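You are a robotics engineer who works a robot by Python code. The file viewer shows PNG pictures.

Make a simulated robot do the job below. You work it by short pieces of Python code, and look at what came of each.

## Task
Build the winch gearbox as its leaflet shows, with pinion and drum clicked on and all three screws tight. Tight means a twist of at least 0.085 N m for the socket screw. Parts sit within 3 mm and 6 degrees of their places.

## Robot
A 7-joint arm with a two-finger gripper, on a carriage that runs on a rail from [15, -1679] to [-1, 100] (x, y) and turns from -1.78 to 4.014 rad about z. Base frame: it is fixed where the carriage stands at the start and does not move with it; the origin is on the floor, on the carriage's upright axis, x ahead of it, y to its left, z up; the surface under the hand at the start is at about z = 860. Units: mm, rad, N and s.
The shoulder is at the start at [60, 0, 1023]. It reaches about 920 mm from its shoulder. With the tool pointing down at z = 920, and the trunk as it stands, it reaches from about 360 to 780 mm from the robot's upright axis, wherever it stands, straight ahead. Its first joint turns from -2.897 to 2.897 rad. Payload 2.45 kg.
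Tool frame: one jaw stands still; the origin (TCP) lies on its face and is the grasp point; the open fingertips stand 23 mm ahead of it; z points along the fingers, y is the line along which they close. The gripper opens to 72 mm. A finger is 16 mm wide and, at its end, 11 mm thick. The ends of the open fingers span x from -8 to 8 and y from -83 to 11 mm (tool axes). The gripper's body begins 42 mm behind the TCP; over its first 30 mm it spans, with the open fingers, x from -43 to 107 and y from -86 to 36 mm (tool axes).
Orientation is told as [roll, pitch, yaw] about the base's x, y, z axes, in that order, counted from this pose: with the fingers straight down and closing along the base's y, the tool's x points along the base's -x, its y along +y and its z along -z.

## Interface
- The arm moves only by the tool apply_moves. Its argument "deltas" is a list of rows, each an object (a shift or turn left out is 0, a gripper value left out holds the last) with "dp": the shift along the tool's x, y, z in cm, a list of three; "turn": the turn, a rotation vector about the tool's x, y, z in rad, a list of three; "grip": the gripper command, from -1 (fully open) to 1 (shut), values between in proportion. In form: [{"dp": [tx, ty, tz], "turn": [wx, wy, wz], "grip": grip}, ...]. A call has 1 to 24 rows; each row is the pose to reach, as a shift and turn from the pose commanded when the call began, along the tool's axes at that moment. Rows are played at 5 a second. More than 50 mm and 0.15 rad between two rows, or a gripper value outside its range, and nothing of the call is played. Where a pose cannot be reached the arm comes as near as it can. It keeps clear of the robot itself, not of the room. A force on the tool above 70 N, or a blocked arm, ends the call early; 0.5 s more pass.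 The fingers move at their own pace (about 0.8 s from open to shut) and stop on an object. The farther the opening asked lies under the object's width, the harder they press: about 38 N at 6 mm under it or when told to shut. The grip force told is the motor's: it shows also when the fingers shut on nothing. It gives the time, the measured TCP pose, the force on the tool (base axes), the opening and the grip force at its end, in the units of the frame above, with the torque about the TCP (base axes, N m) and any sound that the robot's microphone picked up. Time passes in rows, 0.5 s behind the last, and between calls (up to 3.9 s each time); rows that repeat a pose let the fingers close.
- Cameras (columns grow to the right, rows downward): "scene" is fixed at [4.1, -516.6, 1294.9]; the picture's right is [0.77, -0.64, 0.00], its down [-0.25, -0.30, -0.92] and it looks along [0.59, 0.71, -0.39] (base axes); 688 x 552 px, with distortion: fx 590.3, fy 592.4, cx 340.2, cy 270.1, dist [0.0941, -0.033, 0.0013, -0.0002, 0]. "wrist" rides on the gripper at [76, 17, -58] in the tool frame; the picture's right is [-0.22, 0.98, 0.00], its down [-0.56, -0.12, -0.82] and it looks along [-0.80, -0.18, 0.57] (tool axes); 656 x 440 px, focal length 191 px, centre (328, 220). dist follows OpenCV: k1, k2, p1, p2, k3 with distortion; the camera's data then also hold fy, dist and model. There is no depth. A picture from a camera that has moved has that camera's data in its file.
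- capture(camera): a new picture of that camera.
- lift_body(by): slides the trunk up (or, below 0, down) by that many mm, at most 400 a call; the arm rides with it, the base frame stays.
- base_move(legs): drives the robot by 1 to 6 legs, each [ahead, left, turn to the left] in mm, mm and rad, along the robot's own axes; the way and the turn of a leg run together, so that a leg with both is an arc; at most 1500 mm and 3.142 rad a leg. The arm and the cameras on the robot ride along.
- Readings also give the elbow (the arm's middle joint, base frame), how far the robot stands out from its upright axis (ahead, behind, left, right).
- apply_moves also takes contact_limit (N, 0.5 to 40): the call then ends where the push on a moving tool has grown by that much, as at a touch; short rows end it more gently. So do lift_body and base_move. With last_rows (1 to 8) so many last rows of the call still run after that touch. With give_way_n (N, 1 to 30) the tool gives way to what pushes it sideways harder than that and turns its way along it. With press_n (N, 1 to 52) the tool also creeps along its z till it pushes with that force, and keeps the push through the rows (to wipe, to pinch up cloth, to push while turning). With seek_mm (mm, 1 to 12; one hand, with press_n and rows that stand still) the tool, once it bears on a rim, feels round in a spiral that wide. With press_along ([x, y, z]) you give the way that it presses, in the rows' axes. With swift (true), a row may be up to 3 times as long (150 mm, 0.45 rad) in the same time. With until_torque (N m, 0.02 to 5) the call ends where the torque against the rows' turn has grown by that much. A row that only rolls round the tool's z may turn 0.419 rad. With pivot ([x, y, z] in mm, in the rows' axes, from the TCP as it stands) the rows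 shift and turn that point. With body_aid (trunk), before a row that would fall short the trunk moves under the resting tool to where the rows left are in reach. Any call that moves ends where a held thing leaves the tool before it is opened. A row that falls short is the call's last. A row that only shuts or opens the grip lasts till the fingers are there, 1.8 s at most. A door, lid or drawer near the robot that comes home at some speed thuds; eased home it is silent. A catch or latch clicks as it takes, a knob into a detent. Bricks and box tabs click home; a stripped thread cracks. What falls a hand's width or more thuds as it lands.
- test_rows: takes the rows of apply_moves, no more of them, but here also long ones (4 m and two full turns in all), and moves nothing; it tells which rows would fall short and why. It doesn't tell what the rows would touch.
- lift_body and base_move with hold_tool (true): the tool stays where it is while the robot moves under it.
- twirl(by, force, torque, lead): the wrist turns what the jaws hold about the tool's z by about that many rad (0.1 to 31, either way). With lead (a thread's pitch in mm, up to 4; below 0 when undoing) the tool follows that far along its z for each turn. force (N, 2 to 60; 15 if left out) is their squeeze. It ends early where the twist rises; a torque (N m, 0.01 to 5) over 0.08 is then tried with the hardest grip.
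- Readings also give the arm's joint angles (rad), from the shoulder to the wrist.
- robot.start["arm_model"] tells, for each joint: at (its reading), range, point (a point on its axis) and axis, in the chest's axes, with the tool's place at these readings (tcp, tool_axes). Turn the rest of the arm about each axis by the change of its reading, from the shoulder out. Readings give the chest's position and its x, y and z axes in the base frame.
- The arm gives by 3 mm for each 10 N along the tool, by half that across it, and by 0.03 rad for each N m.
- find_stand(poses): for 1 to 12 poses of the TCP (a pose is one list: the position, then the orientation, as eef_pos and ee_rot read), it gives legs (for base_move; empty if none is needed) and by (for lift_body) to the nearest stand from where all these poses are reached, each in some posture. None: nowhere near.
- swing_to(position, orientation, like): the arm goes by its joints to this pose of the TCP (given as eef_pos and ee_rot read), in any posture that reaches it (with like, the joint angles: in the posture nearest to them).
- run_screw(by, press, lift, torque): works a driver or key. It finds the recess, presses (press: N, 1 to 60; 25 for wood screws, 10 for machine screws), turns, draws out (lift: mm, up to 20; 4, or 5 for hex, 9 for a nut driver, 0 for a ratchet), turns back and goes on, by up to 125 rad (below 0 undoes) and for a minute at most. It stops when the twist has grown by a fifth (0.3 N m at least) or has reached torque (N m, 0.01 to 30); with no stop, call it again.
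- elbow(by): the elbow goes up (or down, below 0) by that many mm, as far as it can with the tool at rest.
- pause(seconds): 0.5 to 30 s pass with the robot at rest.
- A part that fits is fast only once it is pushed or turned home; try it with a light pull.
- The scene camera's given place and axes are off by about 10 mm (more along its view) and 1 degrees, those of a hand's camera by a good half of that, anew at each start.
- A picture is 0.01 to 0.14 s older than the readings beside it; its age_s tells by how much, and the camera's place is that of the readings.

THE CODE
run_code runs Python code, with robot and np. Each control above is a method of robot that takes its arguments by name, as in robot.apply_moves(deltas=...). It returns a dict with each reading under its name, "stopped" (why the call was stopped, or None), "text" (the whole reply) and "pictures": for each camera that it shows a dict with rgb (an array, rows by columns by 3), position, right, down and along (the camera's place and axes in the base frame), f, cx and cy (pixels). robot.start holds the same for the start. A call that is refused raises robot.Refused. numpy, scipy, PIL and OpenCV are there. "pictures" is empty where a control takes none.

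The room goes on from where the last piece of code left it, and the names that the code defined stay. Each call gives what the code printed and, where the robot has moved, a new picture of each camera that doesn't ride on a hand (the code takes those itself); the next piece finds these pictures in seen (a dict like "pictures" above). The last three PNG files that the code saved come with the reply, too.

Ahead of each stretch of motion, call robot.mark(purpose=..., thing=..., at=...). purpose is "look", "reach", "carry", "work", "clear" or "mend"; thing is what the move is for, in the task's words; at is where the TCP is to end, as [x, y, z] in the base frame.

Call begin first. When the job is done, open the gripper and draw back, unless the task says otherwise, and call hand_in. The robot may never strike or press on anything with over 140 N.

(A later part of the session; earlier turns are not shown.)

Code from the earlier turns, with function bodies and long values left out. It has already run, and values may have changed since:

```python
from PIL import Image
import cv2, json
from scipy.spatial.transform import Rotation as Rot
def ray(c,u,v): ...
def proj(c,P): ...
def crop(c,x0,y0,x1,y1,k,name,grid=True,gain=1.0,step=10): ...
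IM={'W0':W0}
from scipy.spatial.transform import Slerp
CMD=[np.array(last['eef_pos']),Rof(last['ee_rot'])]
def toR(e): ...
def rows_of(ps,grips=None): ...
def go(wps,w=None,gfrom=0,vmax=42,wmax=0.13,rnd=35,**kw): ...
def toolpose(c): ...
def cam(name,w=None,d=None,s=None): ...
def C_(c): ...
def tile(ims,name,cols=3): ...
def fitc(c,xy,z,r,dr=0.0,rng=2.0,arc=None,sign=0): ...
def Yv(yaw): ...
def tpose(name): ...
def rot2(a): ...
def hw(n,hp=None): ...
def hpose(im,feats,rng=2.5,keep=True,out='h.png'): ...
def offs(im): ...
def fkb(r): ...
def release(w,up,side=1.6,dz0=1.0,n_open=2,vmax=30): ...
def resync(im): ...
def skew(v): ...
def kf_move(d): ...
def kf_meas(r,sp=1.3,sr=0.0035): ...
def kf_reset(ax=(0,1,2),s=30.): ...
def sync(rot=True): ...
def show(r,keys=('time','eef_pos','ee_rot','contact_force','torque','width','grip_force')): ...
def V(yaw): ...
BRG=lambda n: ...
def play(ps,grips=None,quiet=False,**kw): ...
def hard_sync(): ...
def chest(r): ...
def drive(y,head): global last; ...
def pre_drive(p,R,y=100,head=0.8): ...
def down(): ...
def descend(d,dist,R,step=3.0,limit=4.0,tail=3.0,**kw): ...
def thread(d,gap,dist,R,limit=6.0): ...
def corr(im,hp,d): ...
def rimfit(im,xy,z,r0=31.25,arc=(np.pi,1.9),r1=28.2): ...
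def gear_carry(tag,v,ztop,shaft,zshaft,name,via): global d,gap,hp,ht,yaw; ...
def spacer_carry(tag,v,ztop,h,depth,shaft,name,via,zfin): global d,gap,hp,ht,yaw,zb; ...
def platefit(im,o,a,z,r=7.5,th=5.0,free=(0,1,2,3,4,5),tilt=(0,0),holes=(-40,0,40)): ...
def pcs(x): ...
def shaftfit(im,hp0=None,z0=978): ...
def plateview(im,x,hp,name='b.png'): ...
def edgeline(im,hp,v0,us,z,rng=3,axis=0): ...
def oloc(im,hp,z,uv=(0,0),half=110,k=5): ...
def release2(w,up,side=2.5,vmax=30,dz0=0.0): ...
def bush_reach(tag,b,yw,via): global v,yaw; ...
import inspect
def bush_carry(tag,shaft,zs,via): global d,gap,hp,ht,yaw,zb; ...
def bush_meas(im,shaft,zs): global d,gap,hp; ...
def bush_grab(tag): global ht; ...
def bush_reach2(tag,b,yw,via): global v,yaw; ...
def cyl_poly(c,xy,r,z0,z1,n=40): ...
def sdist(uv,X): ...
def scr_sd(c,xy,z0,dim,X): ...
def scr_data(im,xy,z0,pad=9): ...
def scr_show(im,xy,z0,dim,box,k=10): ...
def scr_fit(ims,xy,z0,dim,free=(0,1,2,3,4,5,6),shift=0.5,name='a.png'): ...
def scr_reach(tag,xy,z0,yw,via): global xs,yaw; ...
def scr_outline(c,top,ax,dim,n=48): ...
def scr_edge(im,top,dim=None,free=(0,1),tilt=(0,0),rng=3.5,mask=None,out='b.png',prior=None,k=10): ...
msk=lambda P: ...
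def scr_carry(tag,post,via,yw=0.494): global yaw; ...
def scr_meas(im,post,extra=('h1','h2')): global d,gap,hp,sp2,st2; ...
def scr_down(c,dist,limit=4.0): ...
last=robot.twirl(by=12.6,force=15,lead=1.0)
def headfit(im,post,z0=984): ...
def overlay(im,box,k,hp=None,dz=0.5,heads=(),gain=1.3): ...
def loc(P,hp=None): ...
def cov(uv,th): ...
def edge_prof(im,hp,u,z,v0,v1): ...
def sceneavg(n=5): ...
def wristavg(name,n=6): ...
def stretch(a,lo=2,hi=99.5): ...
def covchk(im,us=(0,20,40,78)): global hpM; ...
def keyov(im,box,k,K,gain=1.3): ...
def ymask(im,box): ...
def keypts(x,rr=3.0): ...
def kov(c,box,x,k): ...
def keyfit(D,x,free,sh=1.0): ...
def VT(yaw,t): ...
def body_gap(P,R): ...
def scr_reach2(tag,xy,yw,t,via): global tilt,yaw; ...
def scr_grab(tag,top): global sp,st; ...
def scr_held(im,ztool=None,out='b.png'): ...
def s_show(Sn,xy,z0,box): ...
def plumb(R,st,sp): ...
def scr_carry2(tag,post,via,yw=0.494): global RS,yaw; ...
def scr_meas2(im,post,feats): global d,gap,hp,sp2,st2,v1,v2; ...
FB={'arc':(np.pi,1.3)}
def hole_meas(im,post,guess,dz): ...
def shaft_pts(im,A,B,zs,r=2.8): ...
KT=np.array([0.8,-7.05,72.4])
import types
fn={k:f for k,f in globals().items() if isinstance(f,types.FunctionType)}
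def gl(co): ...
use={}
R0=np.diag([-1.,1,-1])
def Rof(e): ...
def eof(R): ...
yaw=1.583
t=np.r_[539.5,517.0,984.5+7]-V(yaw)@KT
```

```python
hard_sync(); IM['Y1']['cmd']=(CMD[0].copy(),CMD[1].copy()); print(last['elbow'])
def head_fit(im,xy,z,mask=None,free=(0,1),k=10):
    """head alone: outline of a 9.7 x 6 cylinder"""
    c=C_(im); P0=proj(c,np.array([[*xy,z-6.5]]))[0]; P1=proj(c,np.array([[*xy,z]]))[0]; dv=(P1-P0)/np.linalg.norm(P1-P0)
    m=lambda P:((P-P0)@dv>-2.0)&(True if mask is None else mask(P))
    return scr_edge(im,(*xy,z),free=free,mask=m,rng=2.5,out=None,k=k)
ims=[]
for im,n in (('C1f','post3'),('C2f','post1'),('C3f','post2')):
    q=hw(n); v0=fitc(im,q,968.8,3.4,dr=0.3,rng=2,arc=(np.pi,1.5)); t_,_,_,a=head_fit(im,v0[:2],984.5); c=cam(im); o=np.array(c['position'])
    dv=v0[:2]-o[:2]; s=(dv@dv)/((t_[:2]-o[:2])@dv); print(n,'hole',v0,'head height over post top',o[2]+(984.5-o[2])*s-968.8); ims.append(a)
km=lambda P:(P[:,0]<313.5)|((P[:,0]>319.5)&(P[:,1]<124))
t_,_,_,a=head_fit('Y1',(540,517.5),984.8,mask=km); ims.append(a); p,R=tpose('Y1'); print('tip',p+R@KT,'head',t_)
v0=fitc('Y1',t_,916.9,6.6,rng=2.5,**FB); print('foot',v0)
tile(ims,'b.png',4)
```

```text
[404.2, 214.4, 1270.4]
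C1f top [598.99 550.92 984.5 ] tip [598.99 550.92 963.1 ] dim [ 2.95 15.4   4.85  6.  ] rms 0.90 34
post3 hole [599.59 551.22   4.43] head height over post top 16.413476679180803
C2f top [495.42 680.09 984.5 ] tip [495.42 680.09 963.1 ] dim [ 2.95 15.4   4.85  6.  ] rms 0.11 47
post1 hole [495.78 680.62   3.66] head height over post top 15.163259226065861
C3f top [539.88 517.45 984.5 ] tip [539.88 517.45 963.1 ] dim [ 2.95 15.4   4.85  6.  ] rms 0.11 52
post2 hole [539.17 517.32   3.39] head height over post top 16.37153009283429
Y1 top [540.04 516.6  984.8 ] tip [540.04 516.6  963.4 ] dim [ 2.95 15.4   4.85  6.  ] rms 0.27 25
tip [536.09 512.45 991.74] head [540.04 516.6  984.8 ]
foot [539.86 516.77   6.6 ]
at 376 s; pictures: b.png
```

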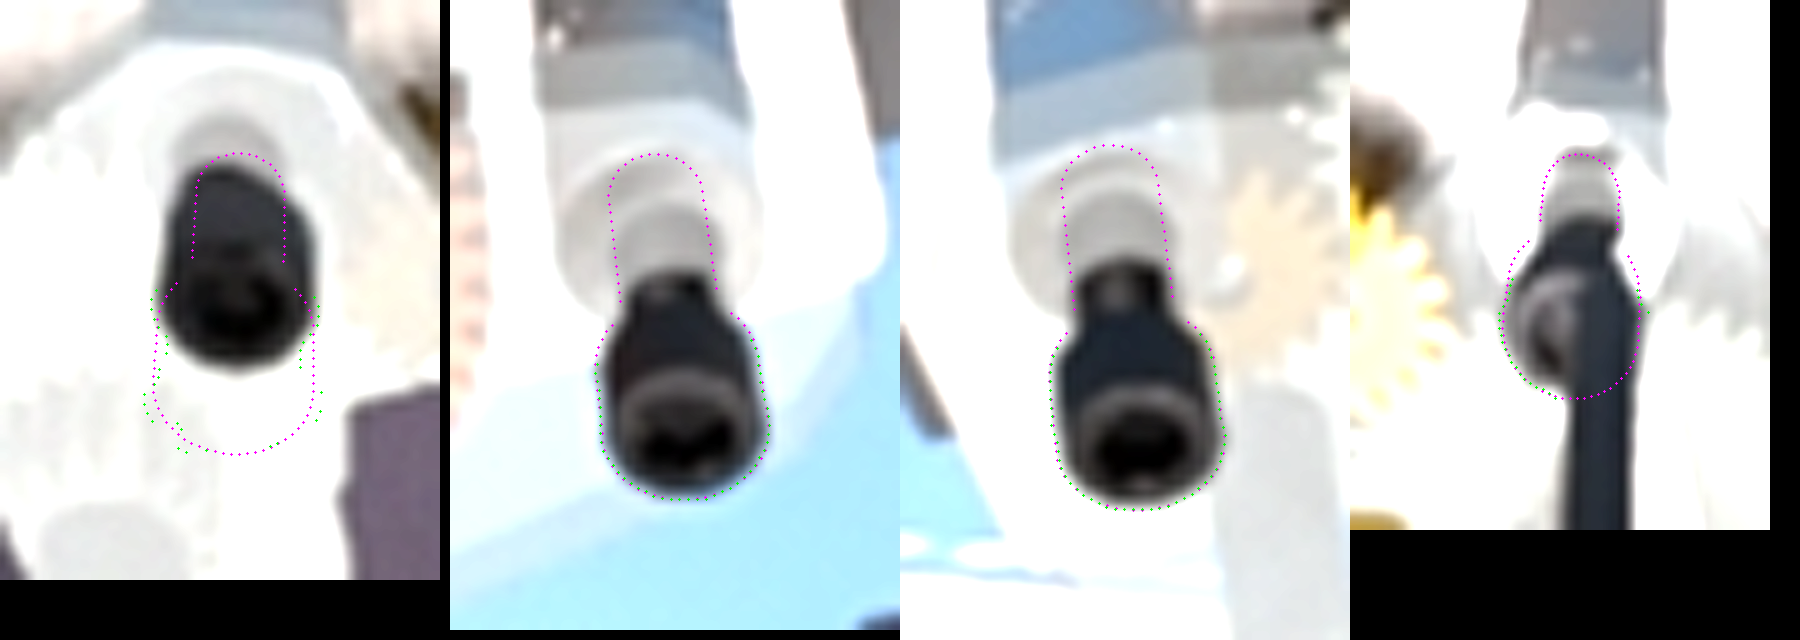

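```python
robot.mark(purpose='work',thing='screw',at=[533.0,517.0,1049])
p=CMD[0].copy(); play([(p+[2.2,2.4,-0.6],V(yaw)),(p+[3.9,4.2,-1.4],V(yaw))])
wristavg('Y2',3); t_,_,_,a=head_fit('Y2',(540,516.7),984.8,mask=lambda P:(P[:,0]<314)|(P[:,0]>322.5)); p,R=tpose('Y2'); print('tip',p+R@KT,'head',t_)
Image.fromarray(a).save('b.png')
if np.linalg.norm((p+R@KT-t_)[:2])<1.3:
    last=robot.run_screw(by=45,press=10,lift=5,torque=0.18); print(last['text']); hard_sync()
    wristavg('Y3',3); crop(IM['Y3'],0,0,656,440,2,'a.png',step=20); crop(IM['Y3'],290,90,350,150,14,'c.png',gain=1.6)
```

```text
time=376.7  eef_pos=[534.0, 518.3, 1062.6]  ee_rot=[0.002, -0.003, 1.581]  contact_force=[-0.8, 0.4, 0.0]  torque=[-0.01, 0.0, -0.01]  width=14.7  grip_force=37.8 | stopped: None
   aim [ 533.5  517.  1062.5] meas-aim [0.5 1.3 0.1] cmd [ 533.66  517.42 1062.53] rot mrad [ 0.49 -0.74]
Y2 top [540.2  517.42 984.8 ] tip [540.2  517.42 963.4 ] dim [ 2.95 15.4   4.85  6.  ] rms 0.13 37
tip [540.46 518.06 989.89] head [540.2  517.42 984.8 ]
time: 436.8
eef_pos: [539.2, 517.6, 1059.8]
ee_rot: [0.094, -0.02, 2.527]
contact_force: [-0.6, -0.4, -0.2]
torque: [0.0, 0.01, 0.02]
width: 14.7
grip_force: 38.1
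joint angles: [-0.358, 1.33, -1.581, 1.134, 0.524, 2.183, 2.991]
elbow: [233.9, 488.4, 1198.4]
trunk travel left (down, up): [-583.0, 7.0]
robot x, y, heading: [-0.5, 96.1, 0.807]
stands out: [765.0, 1507.0, 236.0, 1476.0]
chest position: [-1.1, 97.6, 1101.4]
chest axes: [[0.6927, 0.7212, 0.0], [-0.7212, 0.6927, 0.0001], [0.0, -0.0001, 1.0]]
turned: 13.474
at 437 s; pictures: scene, b.png, a.png, c.png
```

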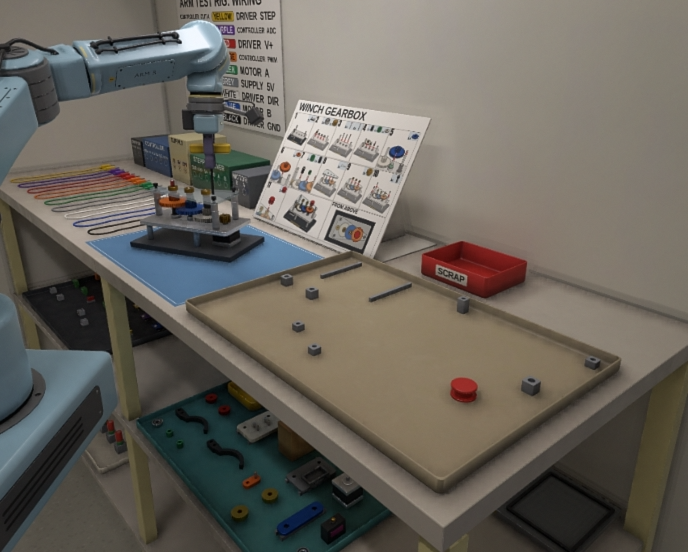

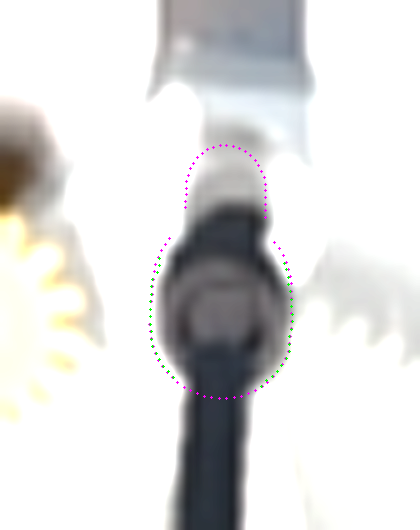

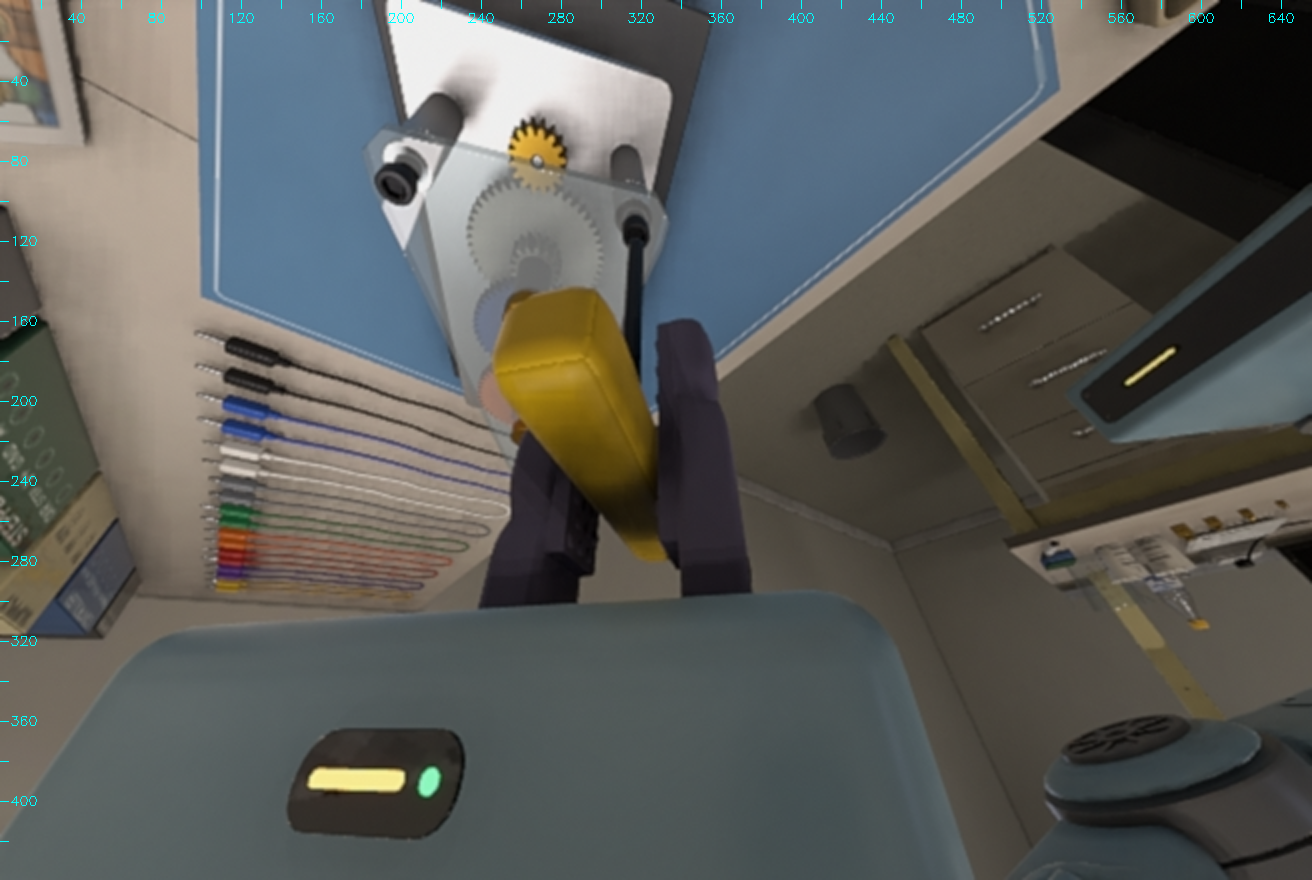

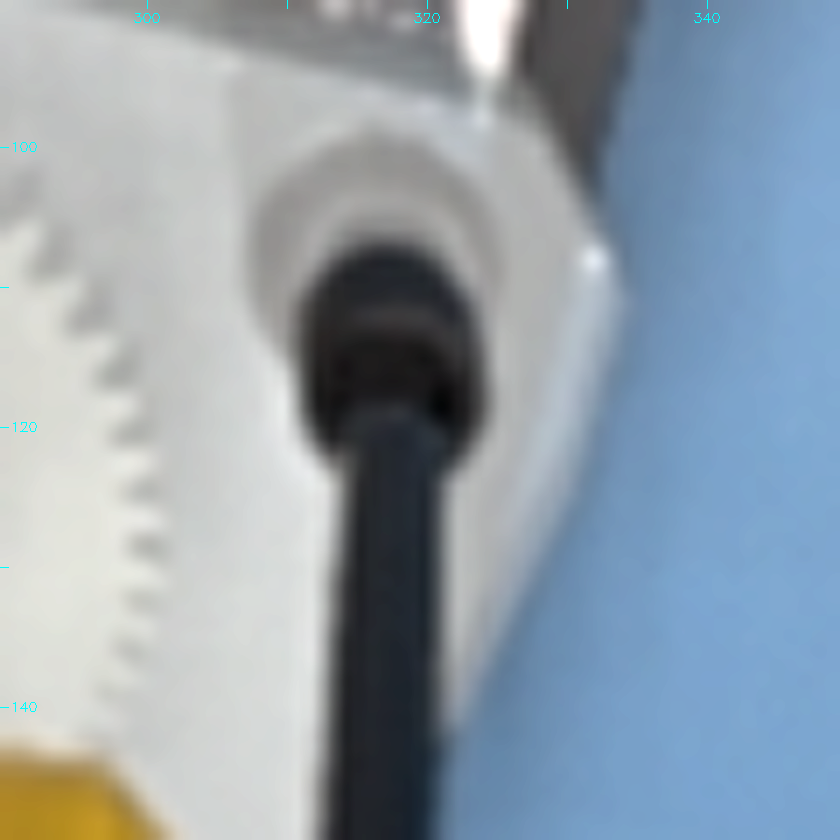

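```python
def key_in_hand(im):
    p,R=tpose(im); c=cam(im); ot=R.T@(np.array(c['position'])-p); zs=np.arange(64,36,-4.0); out=[]
    A=p+R@[KT[0],KT[1],72]; B=p+R@[KT[0],KT[1],30]; zw=[(p+R@[KT[0],KT[1],z])[2] for z in zs]
    for (q,w,n) in shaft_pts(im,A,B,zw):
        dt=R.T@ray(c,*q); out.append(ot+dt*(KT[0]-ot[0])/dt[0])
    out=np.array(out); k=np.polyfit(out[:,2],out[:,1],1); print('shaft y at tip %.2f slope %.4f'%(np.polyval(k,72.4),k[0]))
    # handle
    box=(235,135,330,215); a=ymask(im,box); a0=ymask('Yc',box); sh,_=cv2.phaseCorrelate(a0[:45],a[:45]); print('handle end shift px',np.round(sh,2),'area ratio %.3f'%(a.sum()/a0.sum()))
for im in ('Yc','Y2','Y3'): key_in_hand(im)
hp=hpose('Y3',[('post2',916.4,6.6,FB),('post3',916.4,6.6,FB),('post2',968.3,6.7,{'arc':(np.pi,1.9)}),('post3',968.3,6.7,{'arc':(np.pi,1.7)}),('mot',932.6,2.5,{})],keep=False,out='h.png')
def head_z(im,n,hp,mask=None,z=983):
    q=hw(n,hp); c=cam(im); o=np.array(c['position']); P0=proj(c,np.array([[*q,z+hp['dz']]]))[0]
    t_,_,_,a=scr_edge(im,(*q,z+hp['dz']),dim=np.array([2.0,0.7,4.85,6.0]),free=(0,1),mask=mask,rng=3,out=None)
    dv=q-o[:2]; s=(dv@dv)/((t_[:2]-o[:2])@dv); zz=o[2]+(t_[2]-o[2])*s-hp['dz']; print(n,'head top %.2f'%zz,'gap under head %.2f'%(zz-6-973.4)); return a
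tile([head_z('Y3','post2',hp,mask=lambda P:(P[:,1]<119)|(P[:,0]<313)|(P[:,0]>322.5),z=982),head_z('Y3','post3',hp,z=983)],'b.png')
p,R=tpose('Y3'); print('tip',p+R@KT)
tile([crop(IM[n],235,105,340,215,6,None) for n in ('Y2','Y3')],'c.png')
```

```text
shaft y at tip -7.02 slope 0.0013
handle end shift px [-0.   0.5] area ratio 1.000
shaft y at tip -7.11 slope 0.0024
handle end shift px [0.06 1.  ] area ratio 0.977
shaft y at tip -7.54 slope -0.0019
handle end shift px [-0.27  0.91] area ratio 0.991
housing [533.83 607.27] a 2.0535 dz 0.33 change [0.53 0.67] -0.0045 res [-0.03  0.17  0.35  0.44  0.08  0.11 -0.23 -0.14 -0.17 -0.59]
Y3 top [540.16 517.48 982.33] tip [540.16 517.48 975.63] dim [2.   0.7  4.85 6.  ] rms 0.14 56
post2 head top 981.17 gap under head 1.77
Y3 top [603.88 551.3  983.33] tip [603.88 551.3  976.63] dim [2.   0.7  4.85 6.  ] rms 0.38 63
post3 head top 982.96 gap under head 3.56
tip [539.21 518.65 987.86]
at 437 s; pictures: h.png, b.png, c.png
```

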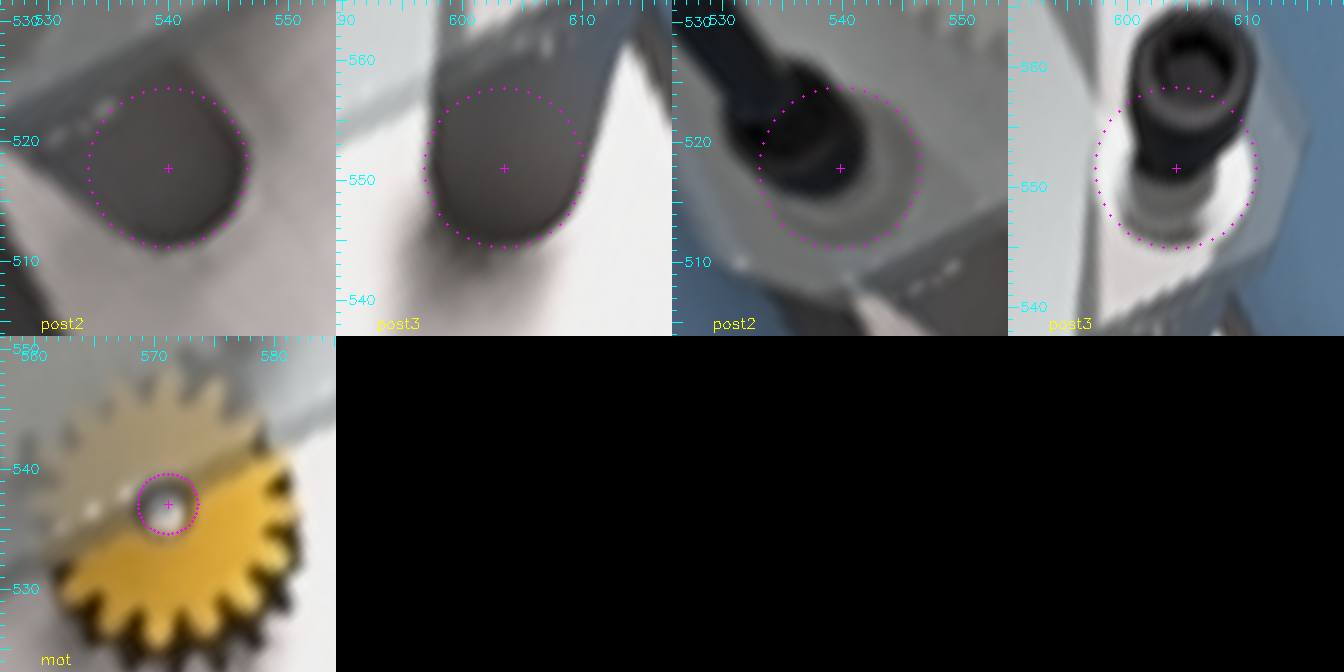

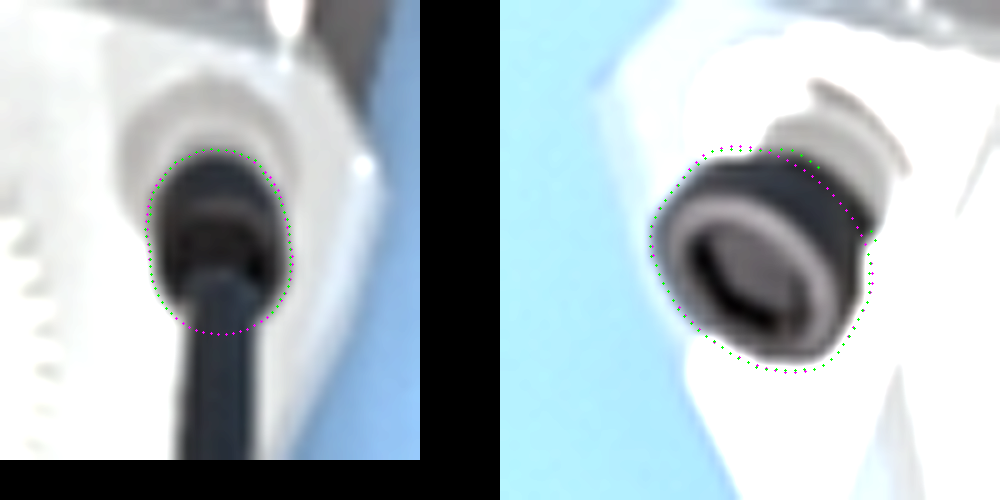

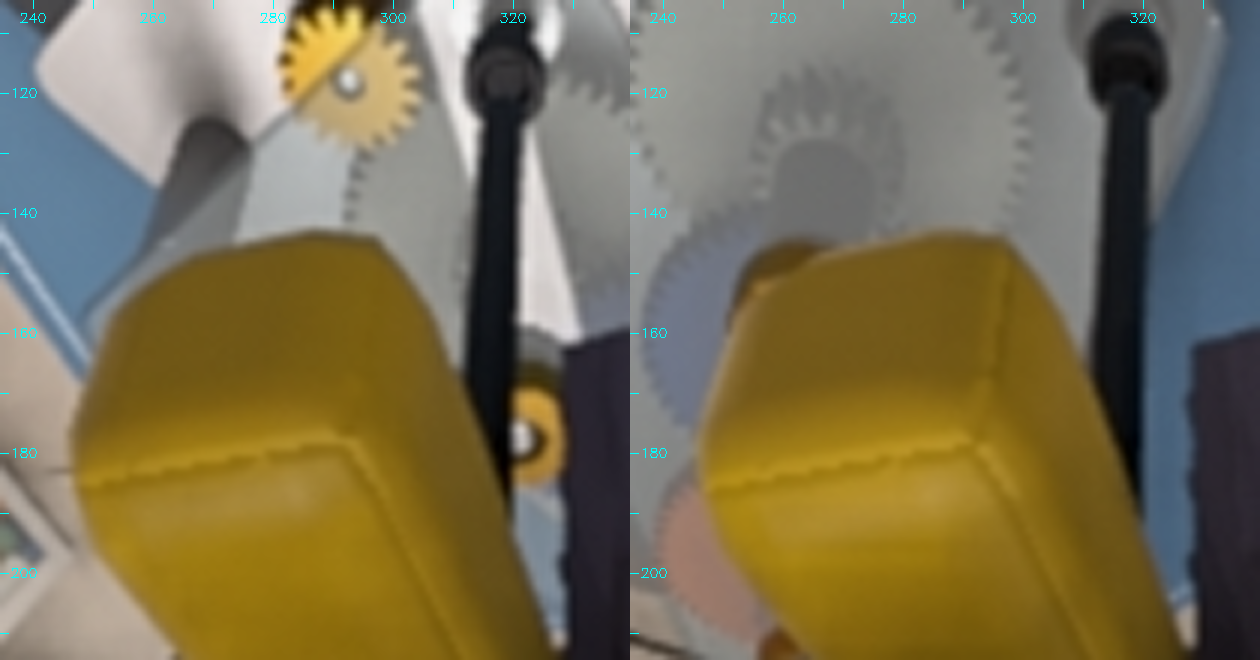

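```python
KT=np.array([2.0,-7.1,72.4]); KAX=np.array([0.014,0,1.0]); KAX/=np.linalg.norm(KAX)
def KR(yw):
    """hand turned to yw with the key's shaft plumb"""
    return plumb(V(yw),np.zeros(3),KAX) if abs(KAX[0])+abs(KAX[1])>1e-5 else V(yw)
def kpose(tip,yw): R=KR(yw); return (np.array(tip,float)-R@KT,R)
def ramp(total,vmax,v0=None):
    v0=v0 or vmax*0.4; n=max(1,int(np.ceil((abs(total)-v0*1.6)/vmax))+2); w=np.r_[v0,np.full(n-2,vmax),v0*0.8] if n>2 else np.ones(n)
    while w.sum()<abs(total): w=np.r_[w[:1],vmax,w[1:]]
    return np.cumsum(w)/w.sum()*total
KY_=2.527-2*np.pi
tip=np.array([539.9,517.2,986.0]); cur=CMD[0]+CMD[1]@KT; print(cur)
mid=Slerp([0,1],Rot.from_matrix([CMD[1],KR(KY_+0.1)]))(0.5).as_matrix()
ps=[((cur+tip)/2-mid@KT,mid),kpose(tip,KY_+0.1)]; y1=1.85
ps+=[kpose(tip,KY_+0.1+a) for a in ramp(y1-KY_-0.1,0.40)]
def rows_chain(ps,grips=None):
    return rows_of(ps,grips)
print(len(ps),[np.round(np.linalg.norm(r['turn']),2) for r in rows_of(ps)])
print(robot.test_rows(deltas=rows_of(ps))['text'])
```

```text
[539.8  517.51 987.03]
18 [np.float64(0.07), np.float64(0.14), np.float64(0.27), np.float64(0.63), np.float64(1.0), np.float64(1.37), np.float64(1.75), np.float64(2.12), np.float64(2.49), np.float64(2.87), np.float64(3.04), np.float64(2.67), np.float64(2.3), np.float64(1.92), np.float64(1.55), np.float64(1.18), np.float64(0.8), np.float64(0.68)]
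would fall short: row 11, 12, 13, 14, 15, 16, 17, 18 (row 11: joint 6, 7 at its end (1 is at the shoulder); short by 2.0 mm and 2.478 rad; another posture of the arm reaches the last pose; with body_aid the robot looks for a place from which the rows are in reach)
at 437 s; pictures: scene
```

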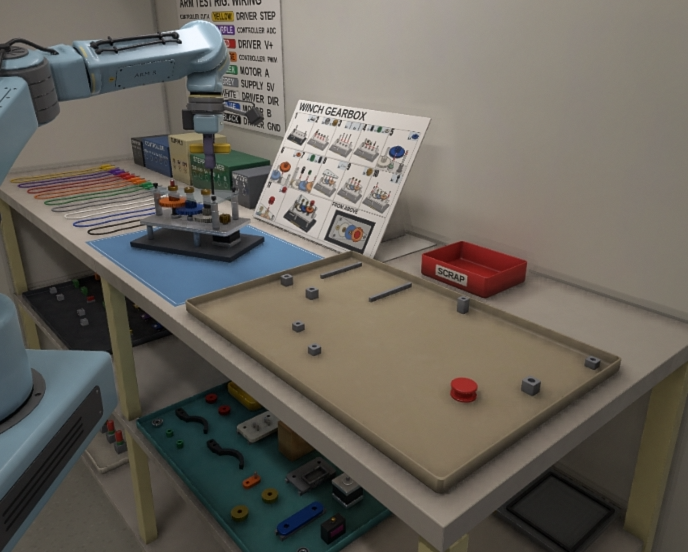

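```python
def rows_of(ps,grips=None):
    rows=[]; prev=np.zeros(3)
    for i,(p,R) in enumerate(ps):
        rv=Rot.from_matrix(CMD[1].T@R).as_rotvec(); n=np.linalg.norm(rv)
        if n>1e-6: rv=min((rv*(1+k*2*np.pi/n) for k in (0,-1,1)),key=lambda q:np.linalg.norm(q-prev))
        prev=rv; r={'dp':(CMD[1].T@(p-CMD[0])/10).tolist(),'turn':rv.tolist()}
        if grips is not None and grips[i] is not None: r['grip']=grips[i]
        rows.append(r)
    return rows
def kpose(tip,yw): R=V(yw); return (np.array(tip,float)-R@KT,R)
mid=Slerp([0,1],Rot.from_matrix([CMD[1],V(KY_+0.1)]))(0.5).as_matrix()
ps=[((cur+tip)/2-mid@KT,mid),kpose(tip,KY_+0.1)]+[kpose(tip,KY_+0.1+a) for a in ramp(y1-KY_-0.1,0.40)]
print(np.round([r['turn'] for r in rows_of(ps)],2).tolist()); tr=robot.test_rows(deltas=rows_of(ps))['text']; print(tr)
if 'every row' in tr:
    try:
        play(ps); KY_=y1; print(last['joint angles'],last['elbow'])
    except robot.Refused as e: print('refused',e)
```

```text
[[0.05, 0.01, -0.05], [0.09, 0.02, -0.1], [0.09, 0.03, -0.25], [0.08, 0.05, -0.62], [0.08, 0.07, -1.0], [0.07, 0.08, -1.37], [0.05, 0.1, -1.74], [0.03, 0.11, -2.12], [0.01, 0.13, -2.49], [-0.01, 0.14, -2.86], [-0.04, 0.15, -3.24], [-0.08, 0.16, -3.61], [-0.12, 0.17, -3.98], [-0.19, 0.17, -4.35], [-0.28, 0.17, -4.72], [-0.41, 0.16, -5.09], [-0.66, 0.13, -5.44], [-0.79, 0.1, -5.54]]
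every row is in reach
refused row 4 steps farther than a row can; nothing moved
at 437 s; pictures: scene
```

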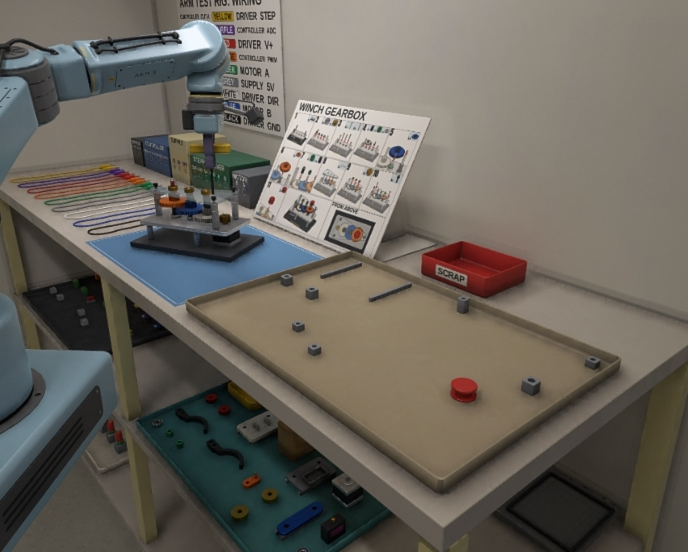

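```python
def roll(angs,**kw):
    """pure roll about the key's tip; angs clockwise from above, counted from now"""
    global last,KY_
    p0_,R0_=CMD[0].copy(),CMD[1].copy(); tip0=p0_+R0_@KT
    last=robot.apply_moves(deltas=[{'turn':[0,0,float(a)]} for a in angs],pivot=KT.tolist(),**kw)
    a=angs[-1]; ym=last['ee_rot'][2]
    if last['stopped'] or 'out of reach' in last['text']:
        am=(KY_-ym)%(2*np.pi) if a>0 else -((ym-KY_)%(2*np.pi))
        a=am if abs(am)<abs(a)+0.3 else am-np.sign(a)*2*np.pi
    Rn=R0_@Rot.from_rotvec([0,0,a]).as_matrix(); CMD[0],CMD[1]=tip0-Rn@KT,Rn; KY_-=a
    if 'press_n' in kw: CMD[0][2]=last['eef_pos'][2]-0.3*max(0,last['contact_force'][2]); kf_reset((2,),2.)
    else: kf_meas(last)
    show(last); print('   yaw %.3f'%KY_,'joints',last['joint angles'],'tip',np.array(last['eef_pos'])+Rof(last['ee_rot'])@KT,'cmd tip',CMD[0]+CMD[1]@KT); return a
play(ps[:2]); KY_=KY_+0.1
try:
    roll(-ramp(y1-KY_,0.41))
except robot.Refused as e: print('refused',e)
print(last['elbow'])
wristavg('Y4',3); crop(IM['Y4'],290,90,350,150,12,'c.png',gain=1.6)
```

```text
time=437.7  eef_pos=[536.4, 512.4, 1059.2]  ee_rot=[0.008, 0.006, 2.63]  contact_force=[-0.1, 0.0, -1.2]  torque=[-0.02, 0.03, 0.03]  width=14.7  grip_force=38.0 | stopped: None
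   aim [ 534.66  512.   1058.4 ] meas-aim [1.74 0.4  0.8 ] cmd [ 535.23  512.13 1058.67] rot mrad [1.98 1.48]
refused row 2 steps farther than a row can; nothing moved
[212.6, 499.5, 1186.9]
at 438 s; pictures: scene, c.png
```

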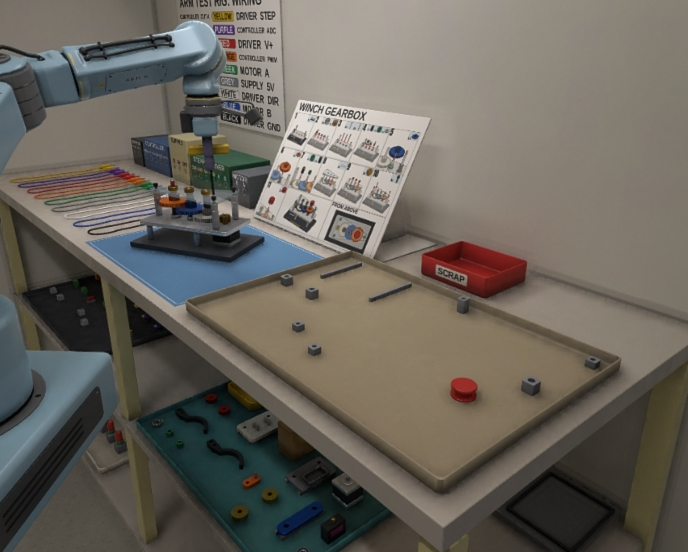

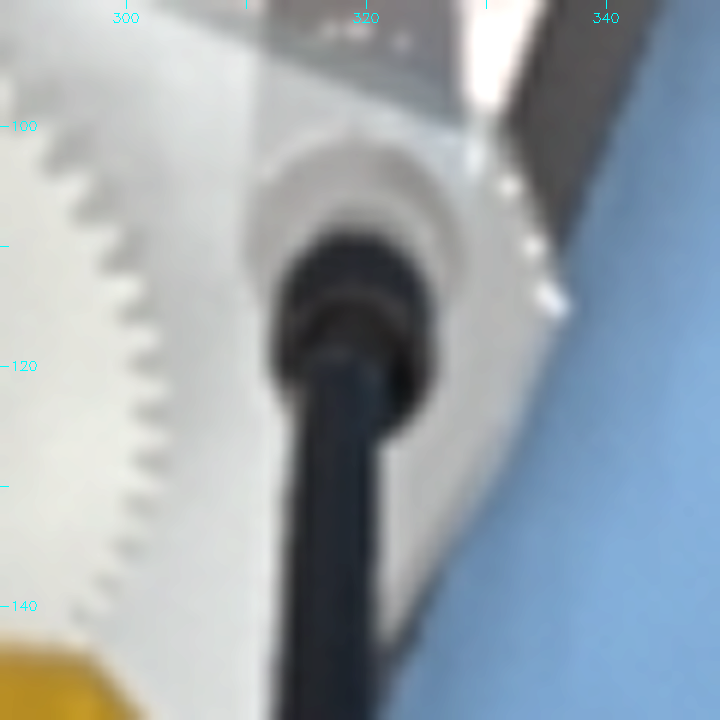

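```python
roll(-ramp(y1-KY_,0.40),swift=True)
def aim(im,n,zh,show_=True):
    """head's middle minus key's tip, in this picture's frame"""
    wristavg(im,3); p,R=tpose(im); tp=p+R@KT; q=hw(n)
    c=cam(im); col=proj(c,np.array([tp]))[0]
    v0=fitc(im,q,916.8,6.6,rng=3,**FB)
    t_,_,_,a=scr_edge(im,(*v0[:2],zh),dim=np.array([2.0,0.7,4.85,6.0]),free=(0,1),mask=lambda P:(np.abs(P[:,0]-col[0])>5)|((P[:,1]<117)&(zh<982.5)),rng=2.5,out=None)
    print('foot',v0[:2],'head',t_,'tip',tp,'d',t_[:2]-tp[:2],'d foot',v0[:2]-tp[:2],'offs',offs(im))
    for P_ in (tp,): cv2.putText(a,im,(5,15),0,.5,(255,0,0),1)
    tile([a,crop(IM[im],295,90,345,140,10,None,gain=1.6)],'b.png'); return t_,tp,v0
t_,tp,v0=aim('Y5','post2',981.8)
```

```text
time=441.4  eef_pos=[533.0, 517.7, 1058.8]  ee_rot=[-0.001, 0.005, 1.852]  contact_force=[0.8, -0.1, -0.5]  torque=[0.0, -0.01, -0.01]  width=14.7  grip_force=37.8 | stopped: None
   yaw 1.850 joints [0.049, 0.799, -0.192, 1.267, -0.208, 1.285, -1.658] tip [540.55 517.42 986.42] cmd tip [540.5  517.22 986.3 ]
Y5 top [539.98 517.96 981.8 ] tip [539.98 517.96 975.1 ] dim [2.   0.7  4.85 6.  ] rms 0.36 56
foot [539.85 517.89] head [539.98 517.96 981.8 ] tip [540.11 517.75 986.18] d [-0.13  0.21] d foot [-0.27  0.13] offs [-0.49  0.65 -0.13]
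at 441 s; pictures: scene, b.png
```

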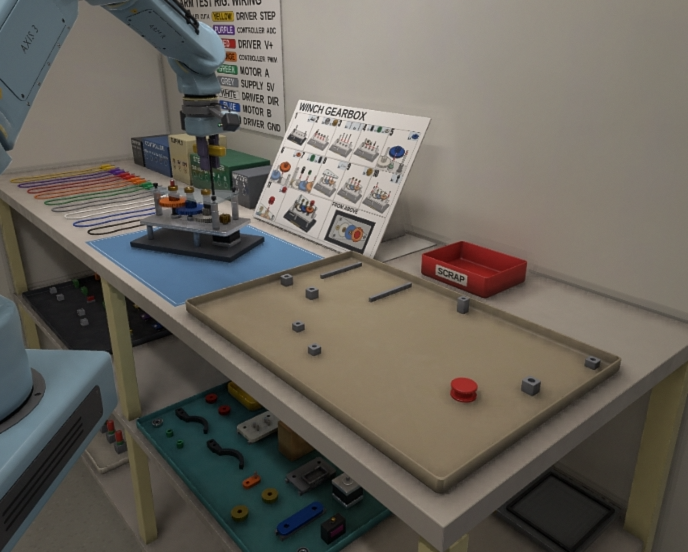

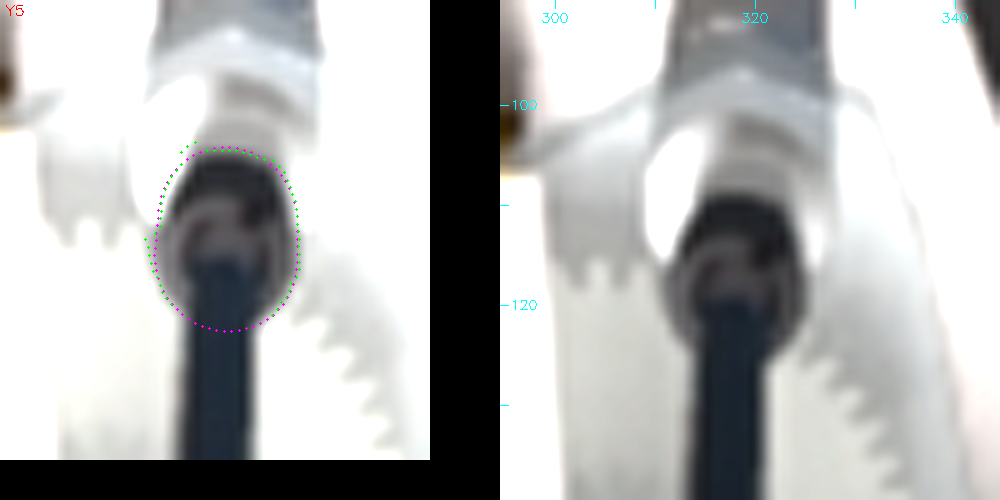

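```python
def ktip(): return np.array(last['eef_pos'])+Rof(last['ee_rot'])@KT
def kdown(d,dist,limit=4):
    p=CMD[0].copy(); R=CMD[1].copy(); zs=[0.8]+list(np.arange(2.6,dist,1.8))+[dist]
    play([(p+[d[0],d[1],-z],R) for z in zs],contact_limit=limit,quiet=True); print('down: tip',ktip(),'F',last['contact_force'],(last['stopped'] or '')[:40])
kdown((-0.15,0.15),8.5)
roll(np.cumsum([0.06]+[0.12]*9),press_n=7,until_torque=0.15)
wristavg('Y6',3); crop(IM['Y6'],295,95,345,145,14,'b.png',gain=1.8)
```

```text
down: tip [541.   517.15 982.01] F [-0.1, 0.0, 1.1] stopped in row 5: the force on the tool 
time=445.3  eef_pos=[537.5, 523.7, 1053.0]  ee_rot=[-0.001, 0.008, 0.713]  contact_force=[-3.4, -0.5, 3.3]  torque=[-0.01, 0.14, 0.0]  width=14.7  grip_force=38.1 | stopped: None
   yaw 0.710 joints [-0.089, 0.864, -0.463, 1.227, 0.0, 1.349, -0.681] tip [540.24 516.59 980.63] cmd tip [540.54 517.33 979.64]
at 445 s; pictures: scene, b.png
```

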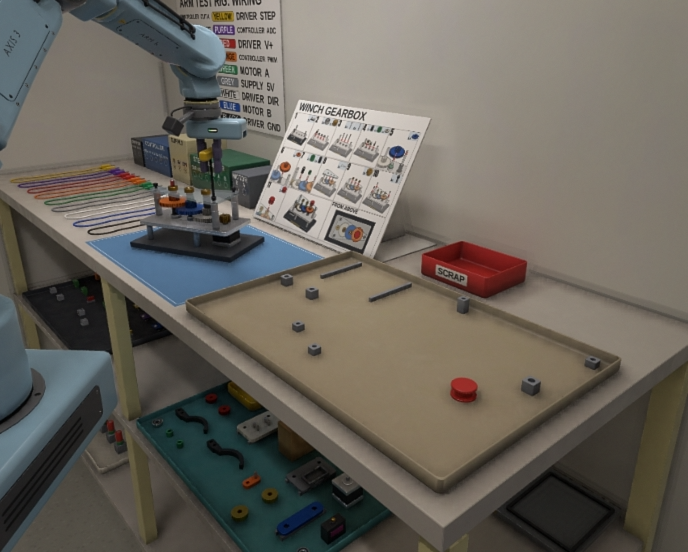

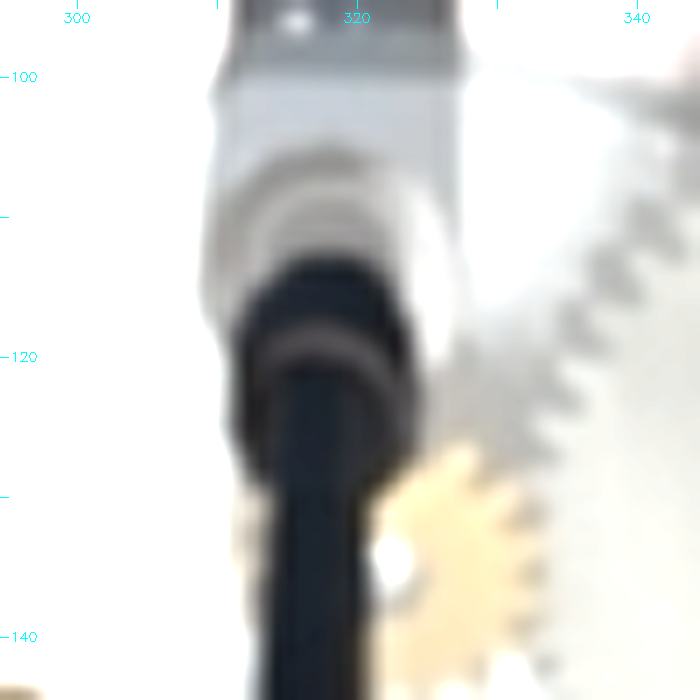

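```python
def roll(angs,d=(0,0,0),nd=3,quiet=False,**kw):
    """roll about the key's tip; angs clockwise from above, counted from now; d: shift of the tip (base axes), reached after nd rows"""
    global last,KY_
    p0_,R0_=CMD[0].copy(),CMD[1].copy(); tip0=p0_+R0_@KT; d=np.array(d,float)
    rows=[{'dp':(R0_.T@d*min(1,(i+1)/nd)/10).tolist(),'turn':[0,0,float(a)]} for i,a in enumerate(angs)]
    last=robot.apply_moves(deltas=rows,pivot=KT.tolist(),**kw)
    a=angs[-1]; ym=last['ee_rot'][2]
    if last['stopped'] or 'out of reach' in last['text']:
        am=(KY_-ym+0.2)%(2*np.pi)-0.2 if a>0 else -((ym-KY_+0.2)%(2*np.pi)-0.2); a=am
    Rn=R0_@Rot.from_rotvec([0,0,a]).as_matrix(); CMD[0],CMD[1]=tip0+d-Rn@KT,Rn; KY_-=a
    if 'press_n' in kw: CMD[0][2]=last['eef_pos'][2]-0.3*max(0,last['contact_force'][2]); kf_reset((2,),2.)
    else: kf_meas(last)
    F=np.array(last['contact_force']); tq=np.array(last['torque'])-np.cross(Rof(last['ee_rot'])@KT/1000,F)
    print('t %.1f'%last['time'],'turned %.2f yaw %.3f'%(a,KY_),'j3 %.2f j7 %.2f'%(last['joint angles'][2],last['joint angles'][6]),'tip',ktip(),'cmd',CMD[0]+CMD[1]@KT,'F',F,'twist %.3f'%tq[2],'w',last['width'],'|',last['stopped'])
    for l in last['text'].split('\n'):
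        if any(s in l for s in ('sound','reach','heard','crack','click')): print('   >',l)
    return a
roll(ramp(KY_+2.5,0.148,0.08),d=(-0.7,-0.1,0),press_n=9,until_torque=0.15)
print(last['text'])
wristavg('Y7',3); crop(IM['Y7'],295,95,345,145,14,'b.png',gain=1.8)
```

```text
t 450.3 turned 3.21 yaw -2.500 j3 -1.26 j7 1.99 tip [540.75 516.68 980.27] cmd [539.84 517.23 977.73] F [1.1 1.4 8.5] twist 0.031 w 14.7 | None
time: 450.3
eef_pos: [543.2, 510.0, 1052.7]
ee_rot: [0.004, 0.001, -2.495]
contact_force: [1.1, 1.4, 8.5]
torque: [0.2, -0.03, 0.02]
width: 14.7
grip_force: 38.0
joint angles: [-0.363, 1.141, -1.258, 1.253, 0.532, 1.723, 1.99]
elbow: [223.9, 468.7, 1258.2]
joints allow a turn about the tool's z of: [1.745, -6.109]
trunk travel left (down, up): [-584.0, 6.0]
robot x, y, heading: [-0.5, 96.1, 0.807]
stands out: [778.0, 1507.0, 236.0, 1476.0]
chest position: [-0.9, 98.0, 1100.4]
chest axes: [[0.6927, 0.7212, 0.0004], [-0.7212, 0.6927, 0.0], [-0.0003, -0.0002, 1.0]]
at 450 s; pictures: scene, b.png
```

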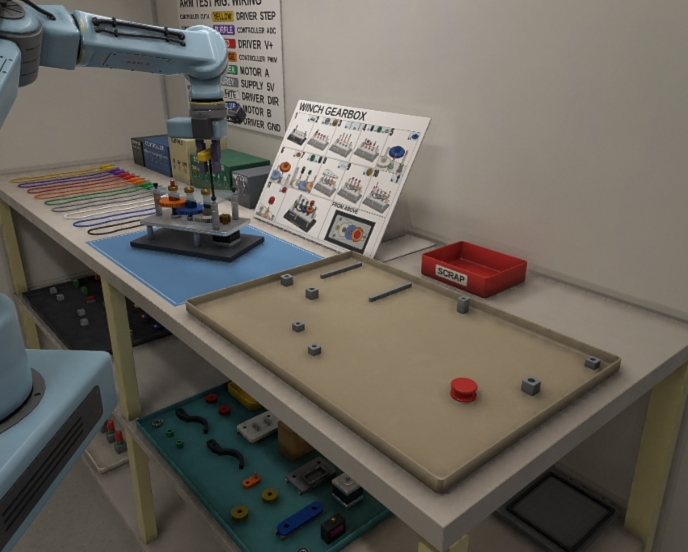

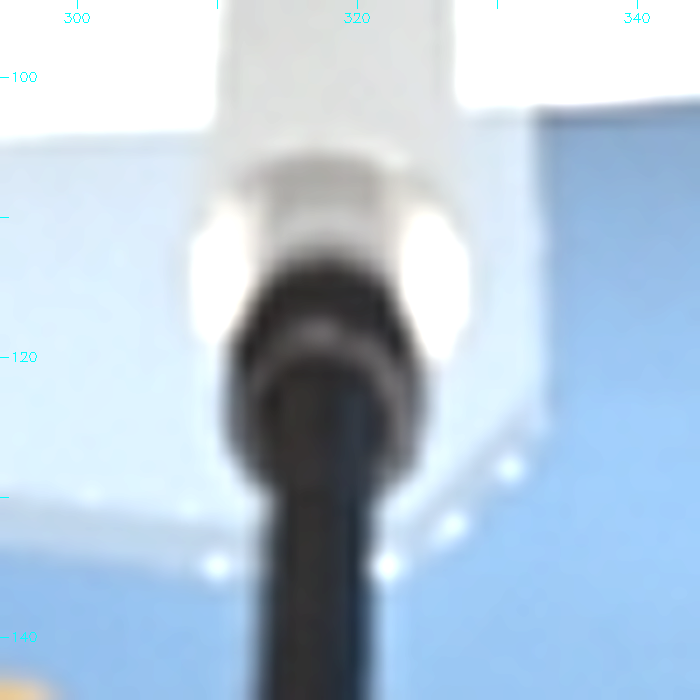

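```python
roll(ramp(0.95,0.148,0.1),d=(0.2,0.25,0),press_n=9,until_torque=0.15)
def windback(a,lift=7.5):
    return roll(np.r_[0,0,-ramp(a,0.42)],d=(0,0,lift),nd=2,swift=True)
if not last['stopped']:
    windback(2*np.pi)
    t_,tp,v0=aim('Y8','post2',981.0)
```

```text
t 452.3 turned 0.95 yaw -3.450 j3 -1.49 j7 2.78 tip [540.86 517.04 980.25] cmd [540.04 517.48 978.02] F [2.2 0.4 7.2] twist 0.032 w 14.7 | None
t 456.5 turned -6.28 yaw 2.833 j3 0.15 j7 -2.46 tip [538.81 518.24 983.47] cmd [539.74 517.67 984.09] F [ 0.2  0.2 -0.6] twist 0.030 w 14.7 | None
Y8 top [539.44 517.69 981.  ] tip [539.44 517.69 974.3 ] dim [2.   0.7  4.85 6.  ] rms 0.23 55
foot [539.35 517.62] head [539.44 517.69 981.  ] tip [538.28 518.12 982.74] d [ 1.16 -0.43] d foot [ 1.07 -0.5 ] offs [-1.58  0.66 -1.34]
at 457 s; pictures: scene, b.png
```

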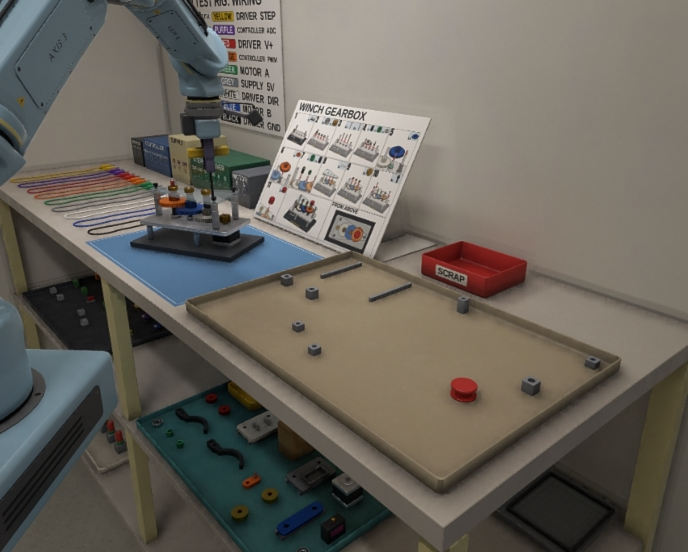

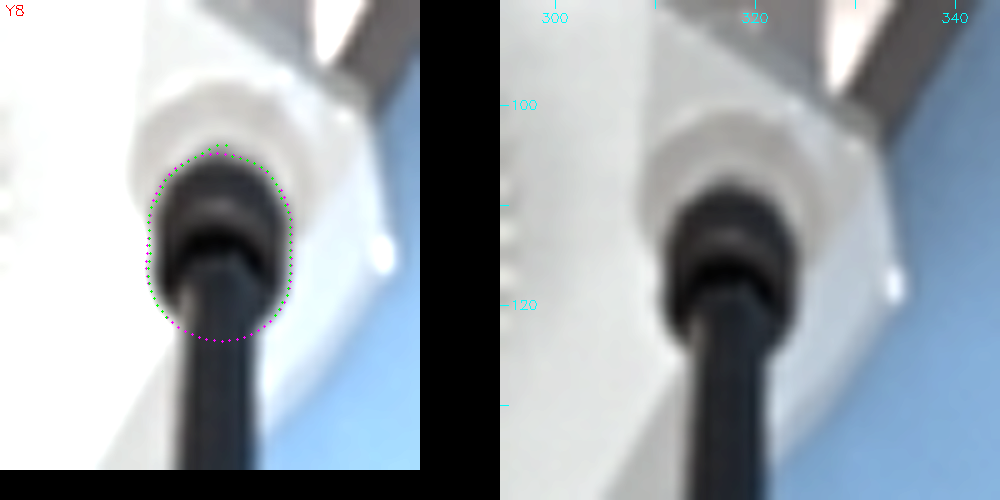

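```python
def stroke(total,step=0.148,press=9,tq=0.15):
    done=0
    while total-done>0.02:
        n=int(np.ceil((total-done)/step)); n=int(np.ceil(n/np.ceil(n/24))); a=min(total-done,n*step)
        F=np.array(last['contact_force']); d=np.r_[np.clip(F[:2]*0.15,-0.5,0.5),0] if done else np.zeros(3)
        done+=roll(np.linspace(0,a,n+1)[1:],d=d,press_n=press,until_torque=tq)
        if last['stopped'] or 'out of reach' in last['text']: break
    return done
kdown((0.55,-0.2),6.0)
stroke(2*np.pi,0.132)
wristavg('Y9',3); crop(IM['Y9'],295,95,345,145,14,'b.png',gain=1.8)
```

```text
down: tip [540.1  515.96 981.97] F [0.7, 0.1, -0.2] stopped in row 4: the force on the tool 
t 463.1 turned 3.17 yaw -0.335 j3 -0.61 j7 0.27 tip [540.85 517.74 982.11] cmd [540.22 517.06 980.26] F [-1.1  1.1  6.2] twist 0.011 w 14.7 | None
t 468.5 turned 3.12 yaw -3.450 j3 -1.39 j7 2.84 tip [540.69 516.6  981.78] cmd [540.06 517.23 979.56] F [0.6 1.3 7.4] twist 0.009 w 14.7 | None
at 468 s; pictures: scene, b.png
```

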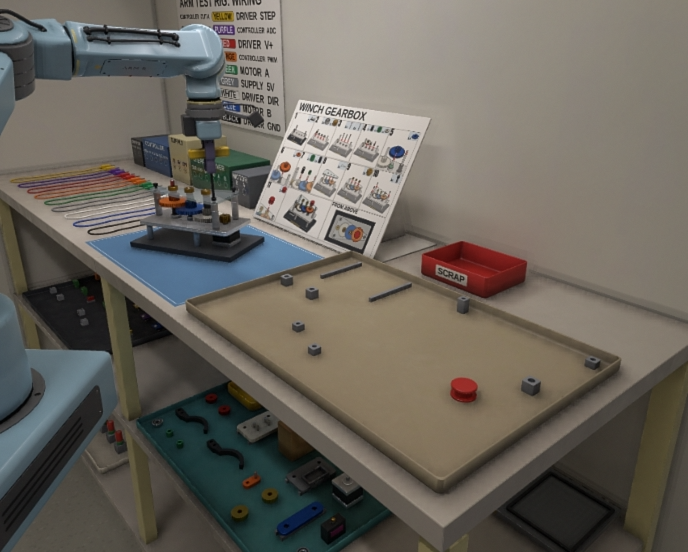

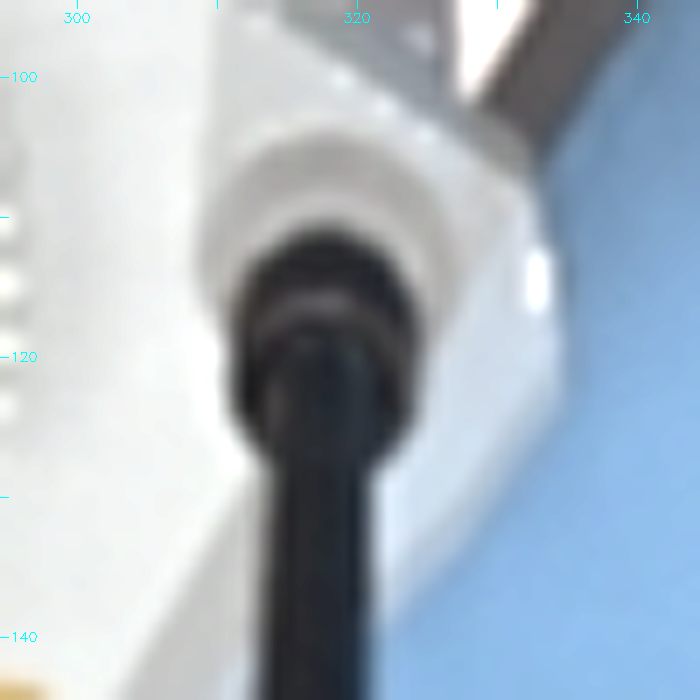

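```python
def prof(im,cols=(316,320),r0=95,r1=135):
    a=(IM[im]['rgb'][r0:r1,cols[0]:cols[1]].astype(float).mean((1,2))); return a
import matplotlib; 
```

```text
Traceback (most recent call last):
  File "code163", line 3, in <module>
    import matplotlib;
    ^^^^^^^^^^^^^^^^^
ModuleNotFoundError: No module named 'matplotlib'
at 468 s; pictures: none, as the robot has not moved
```

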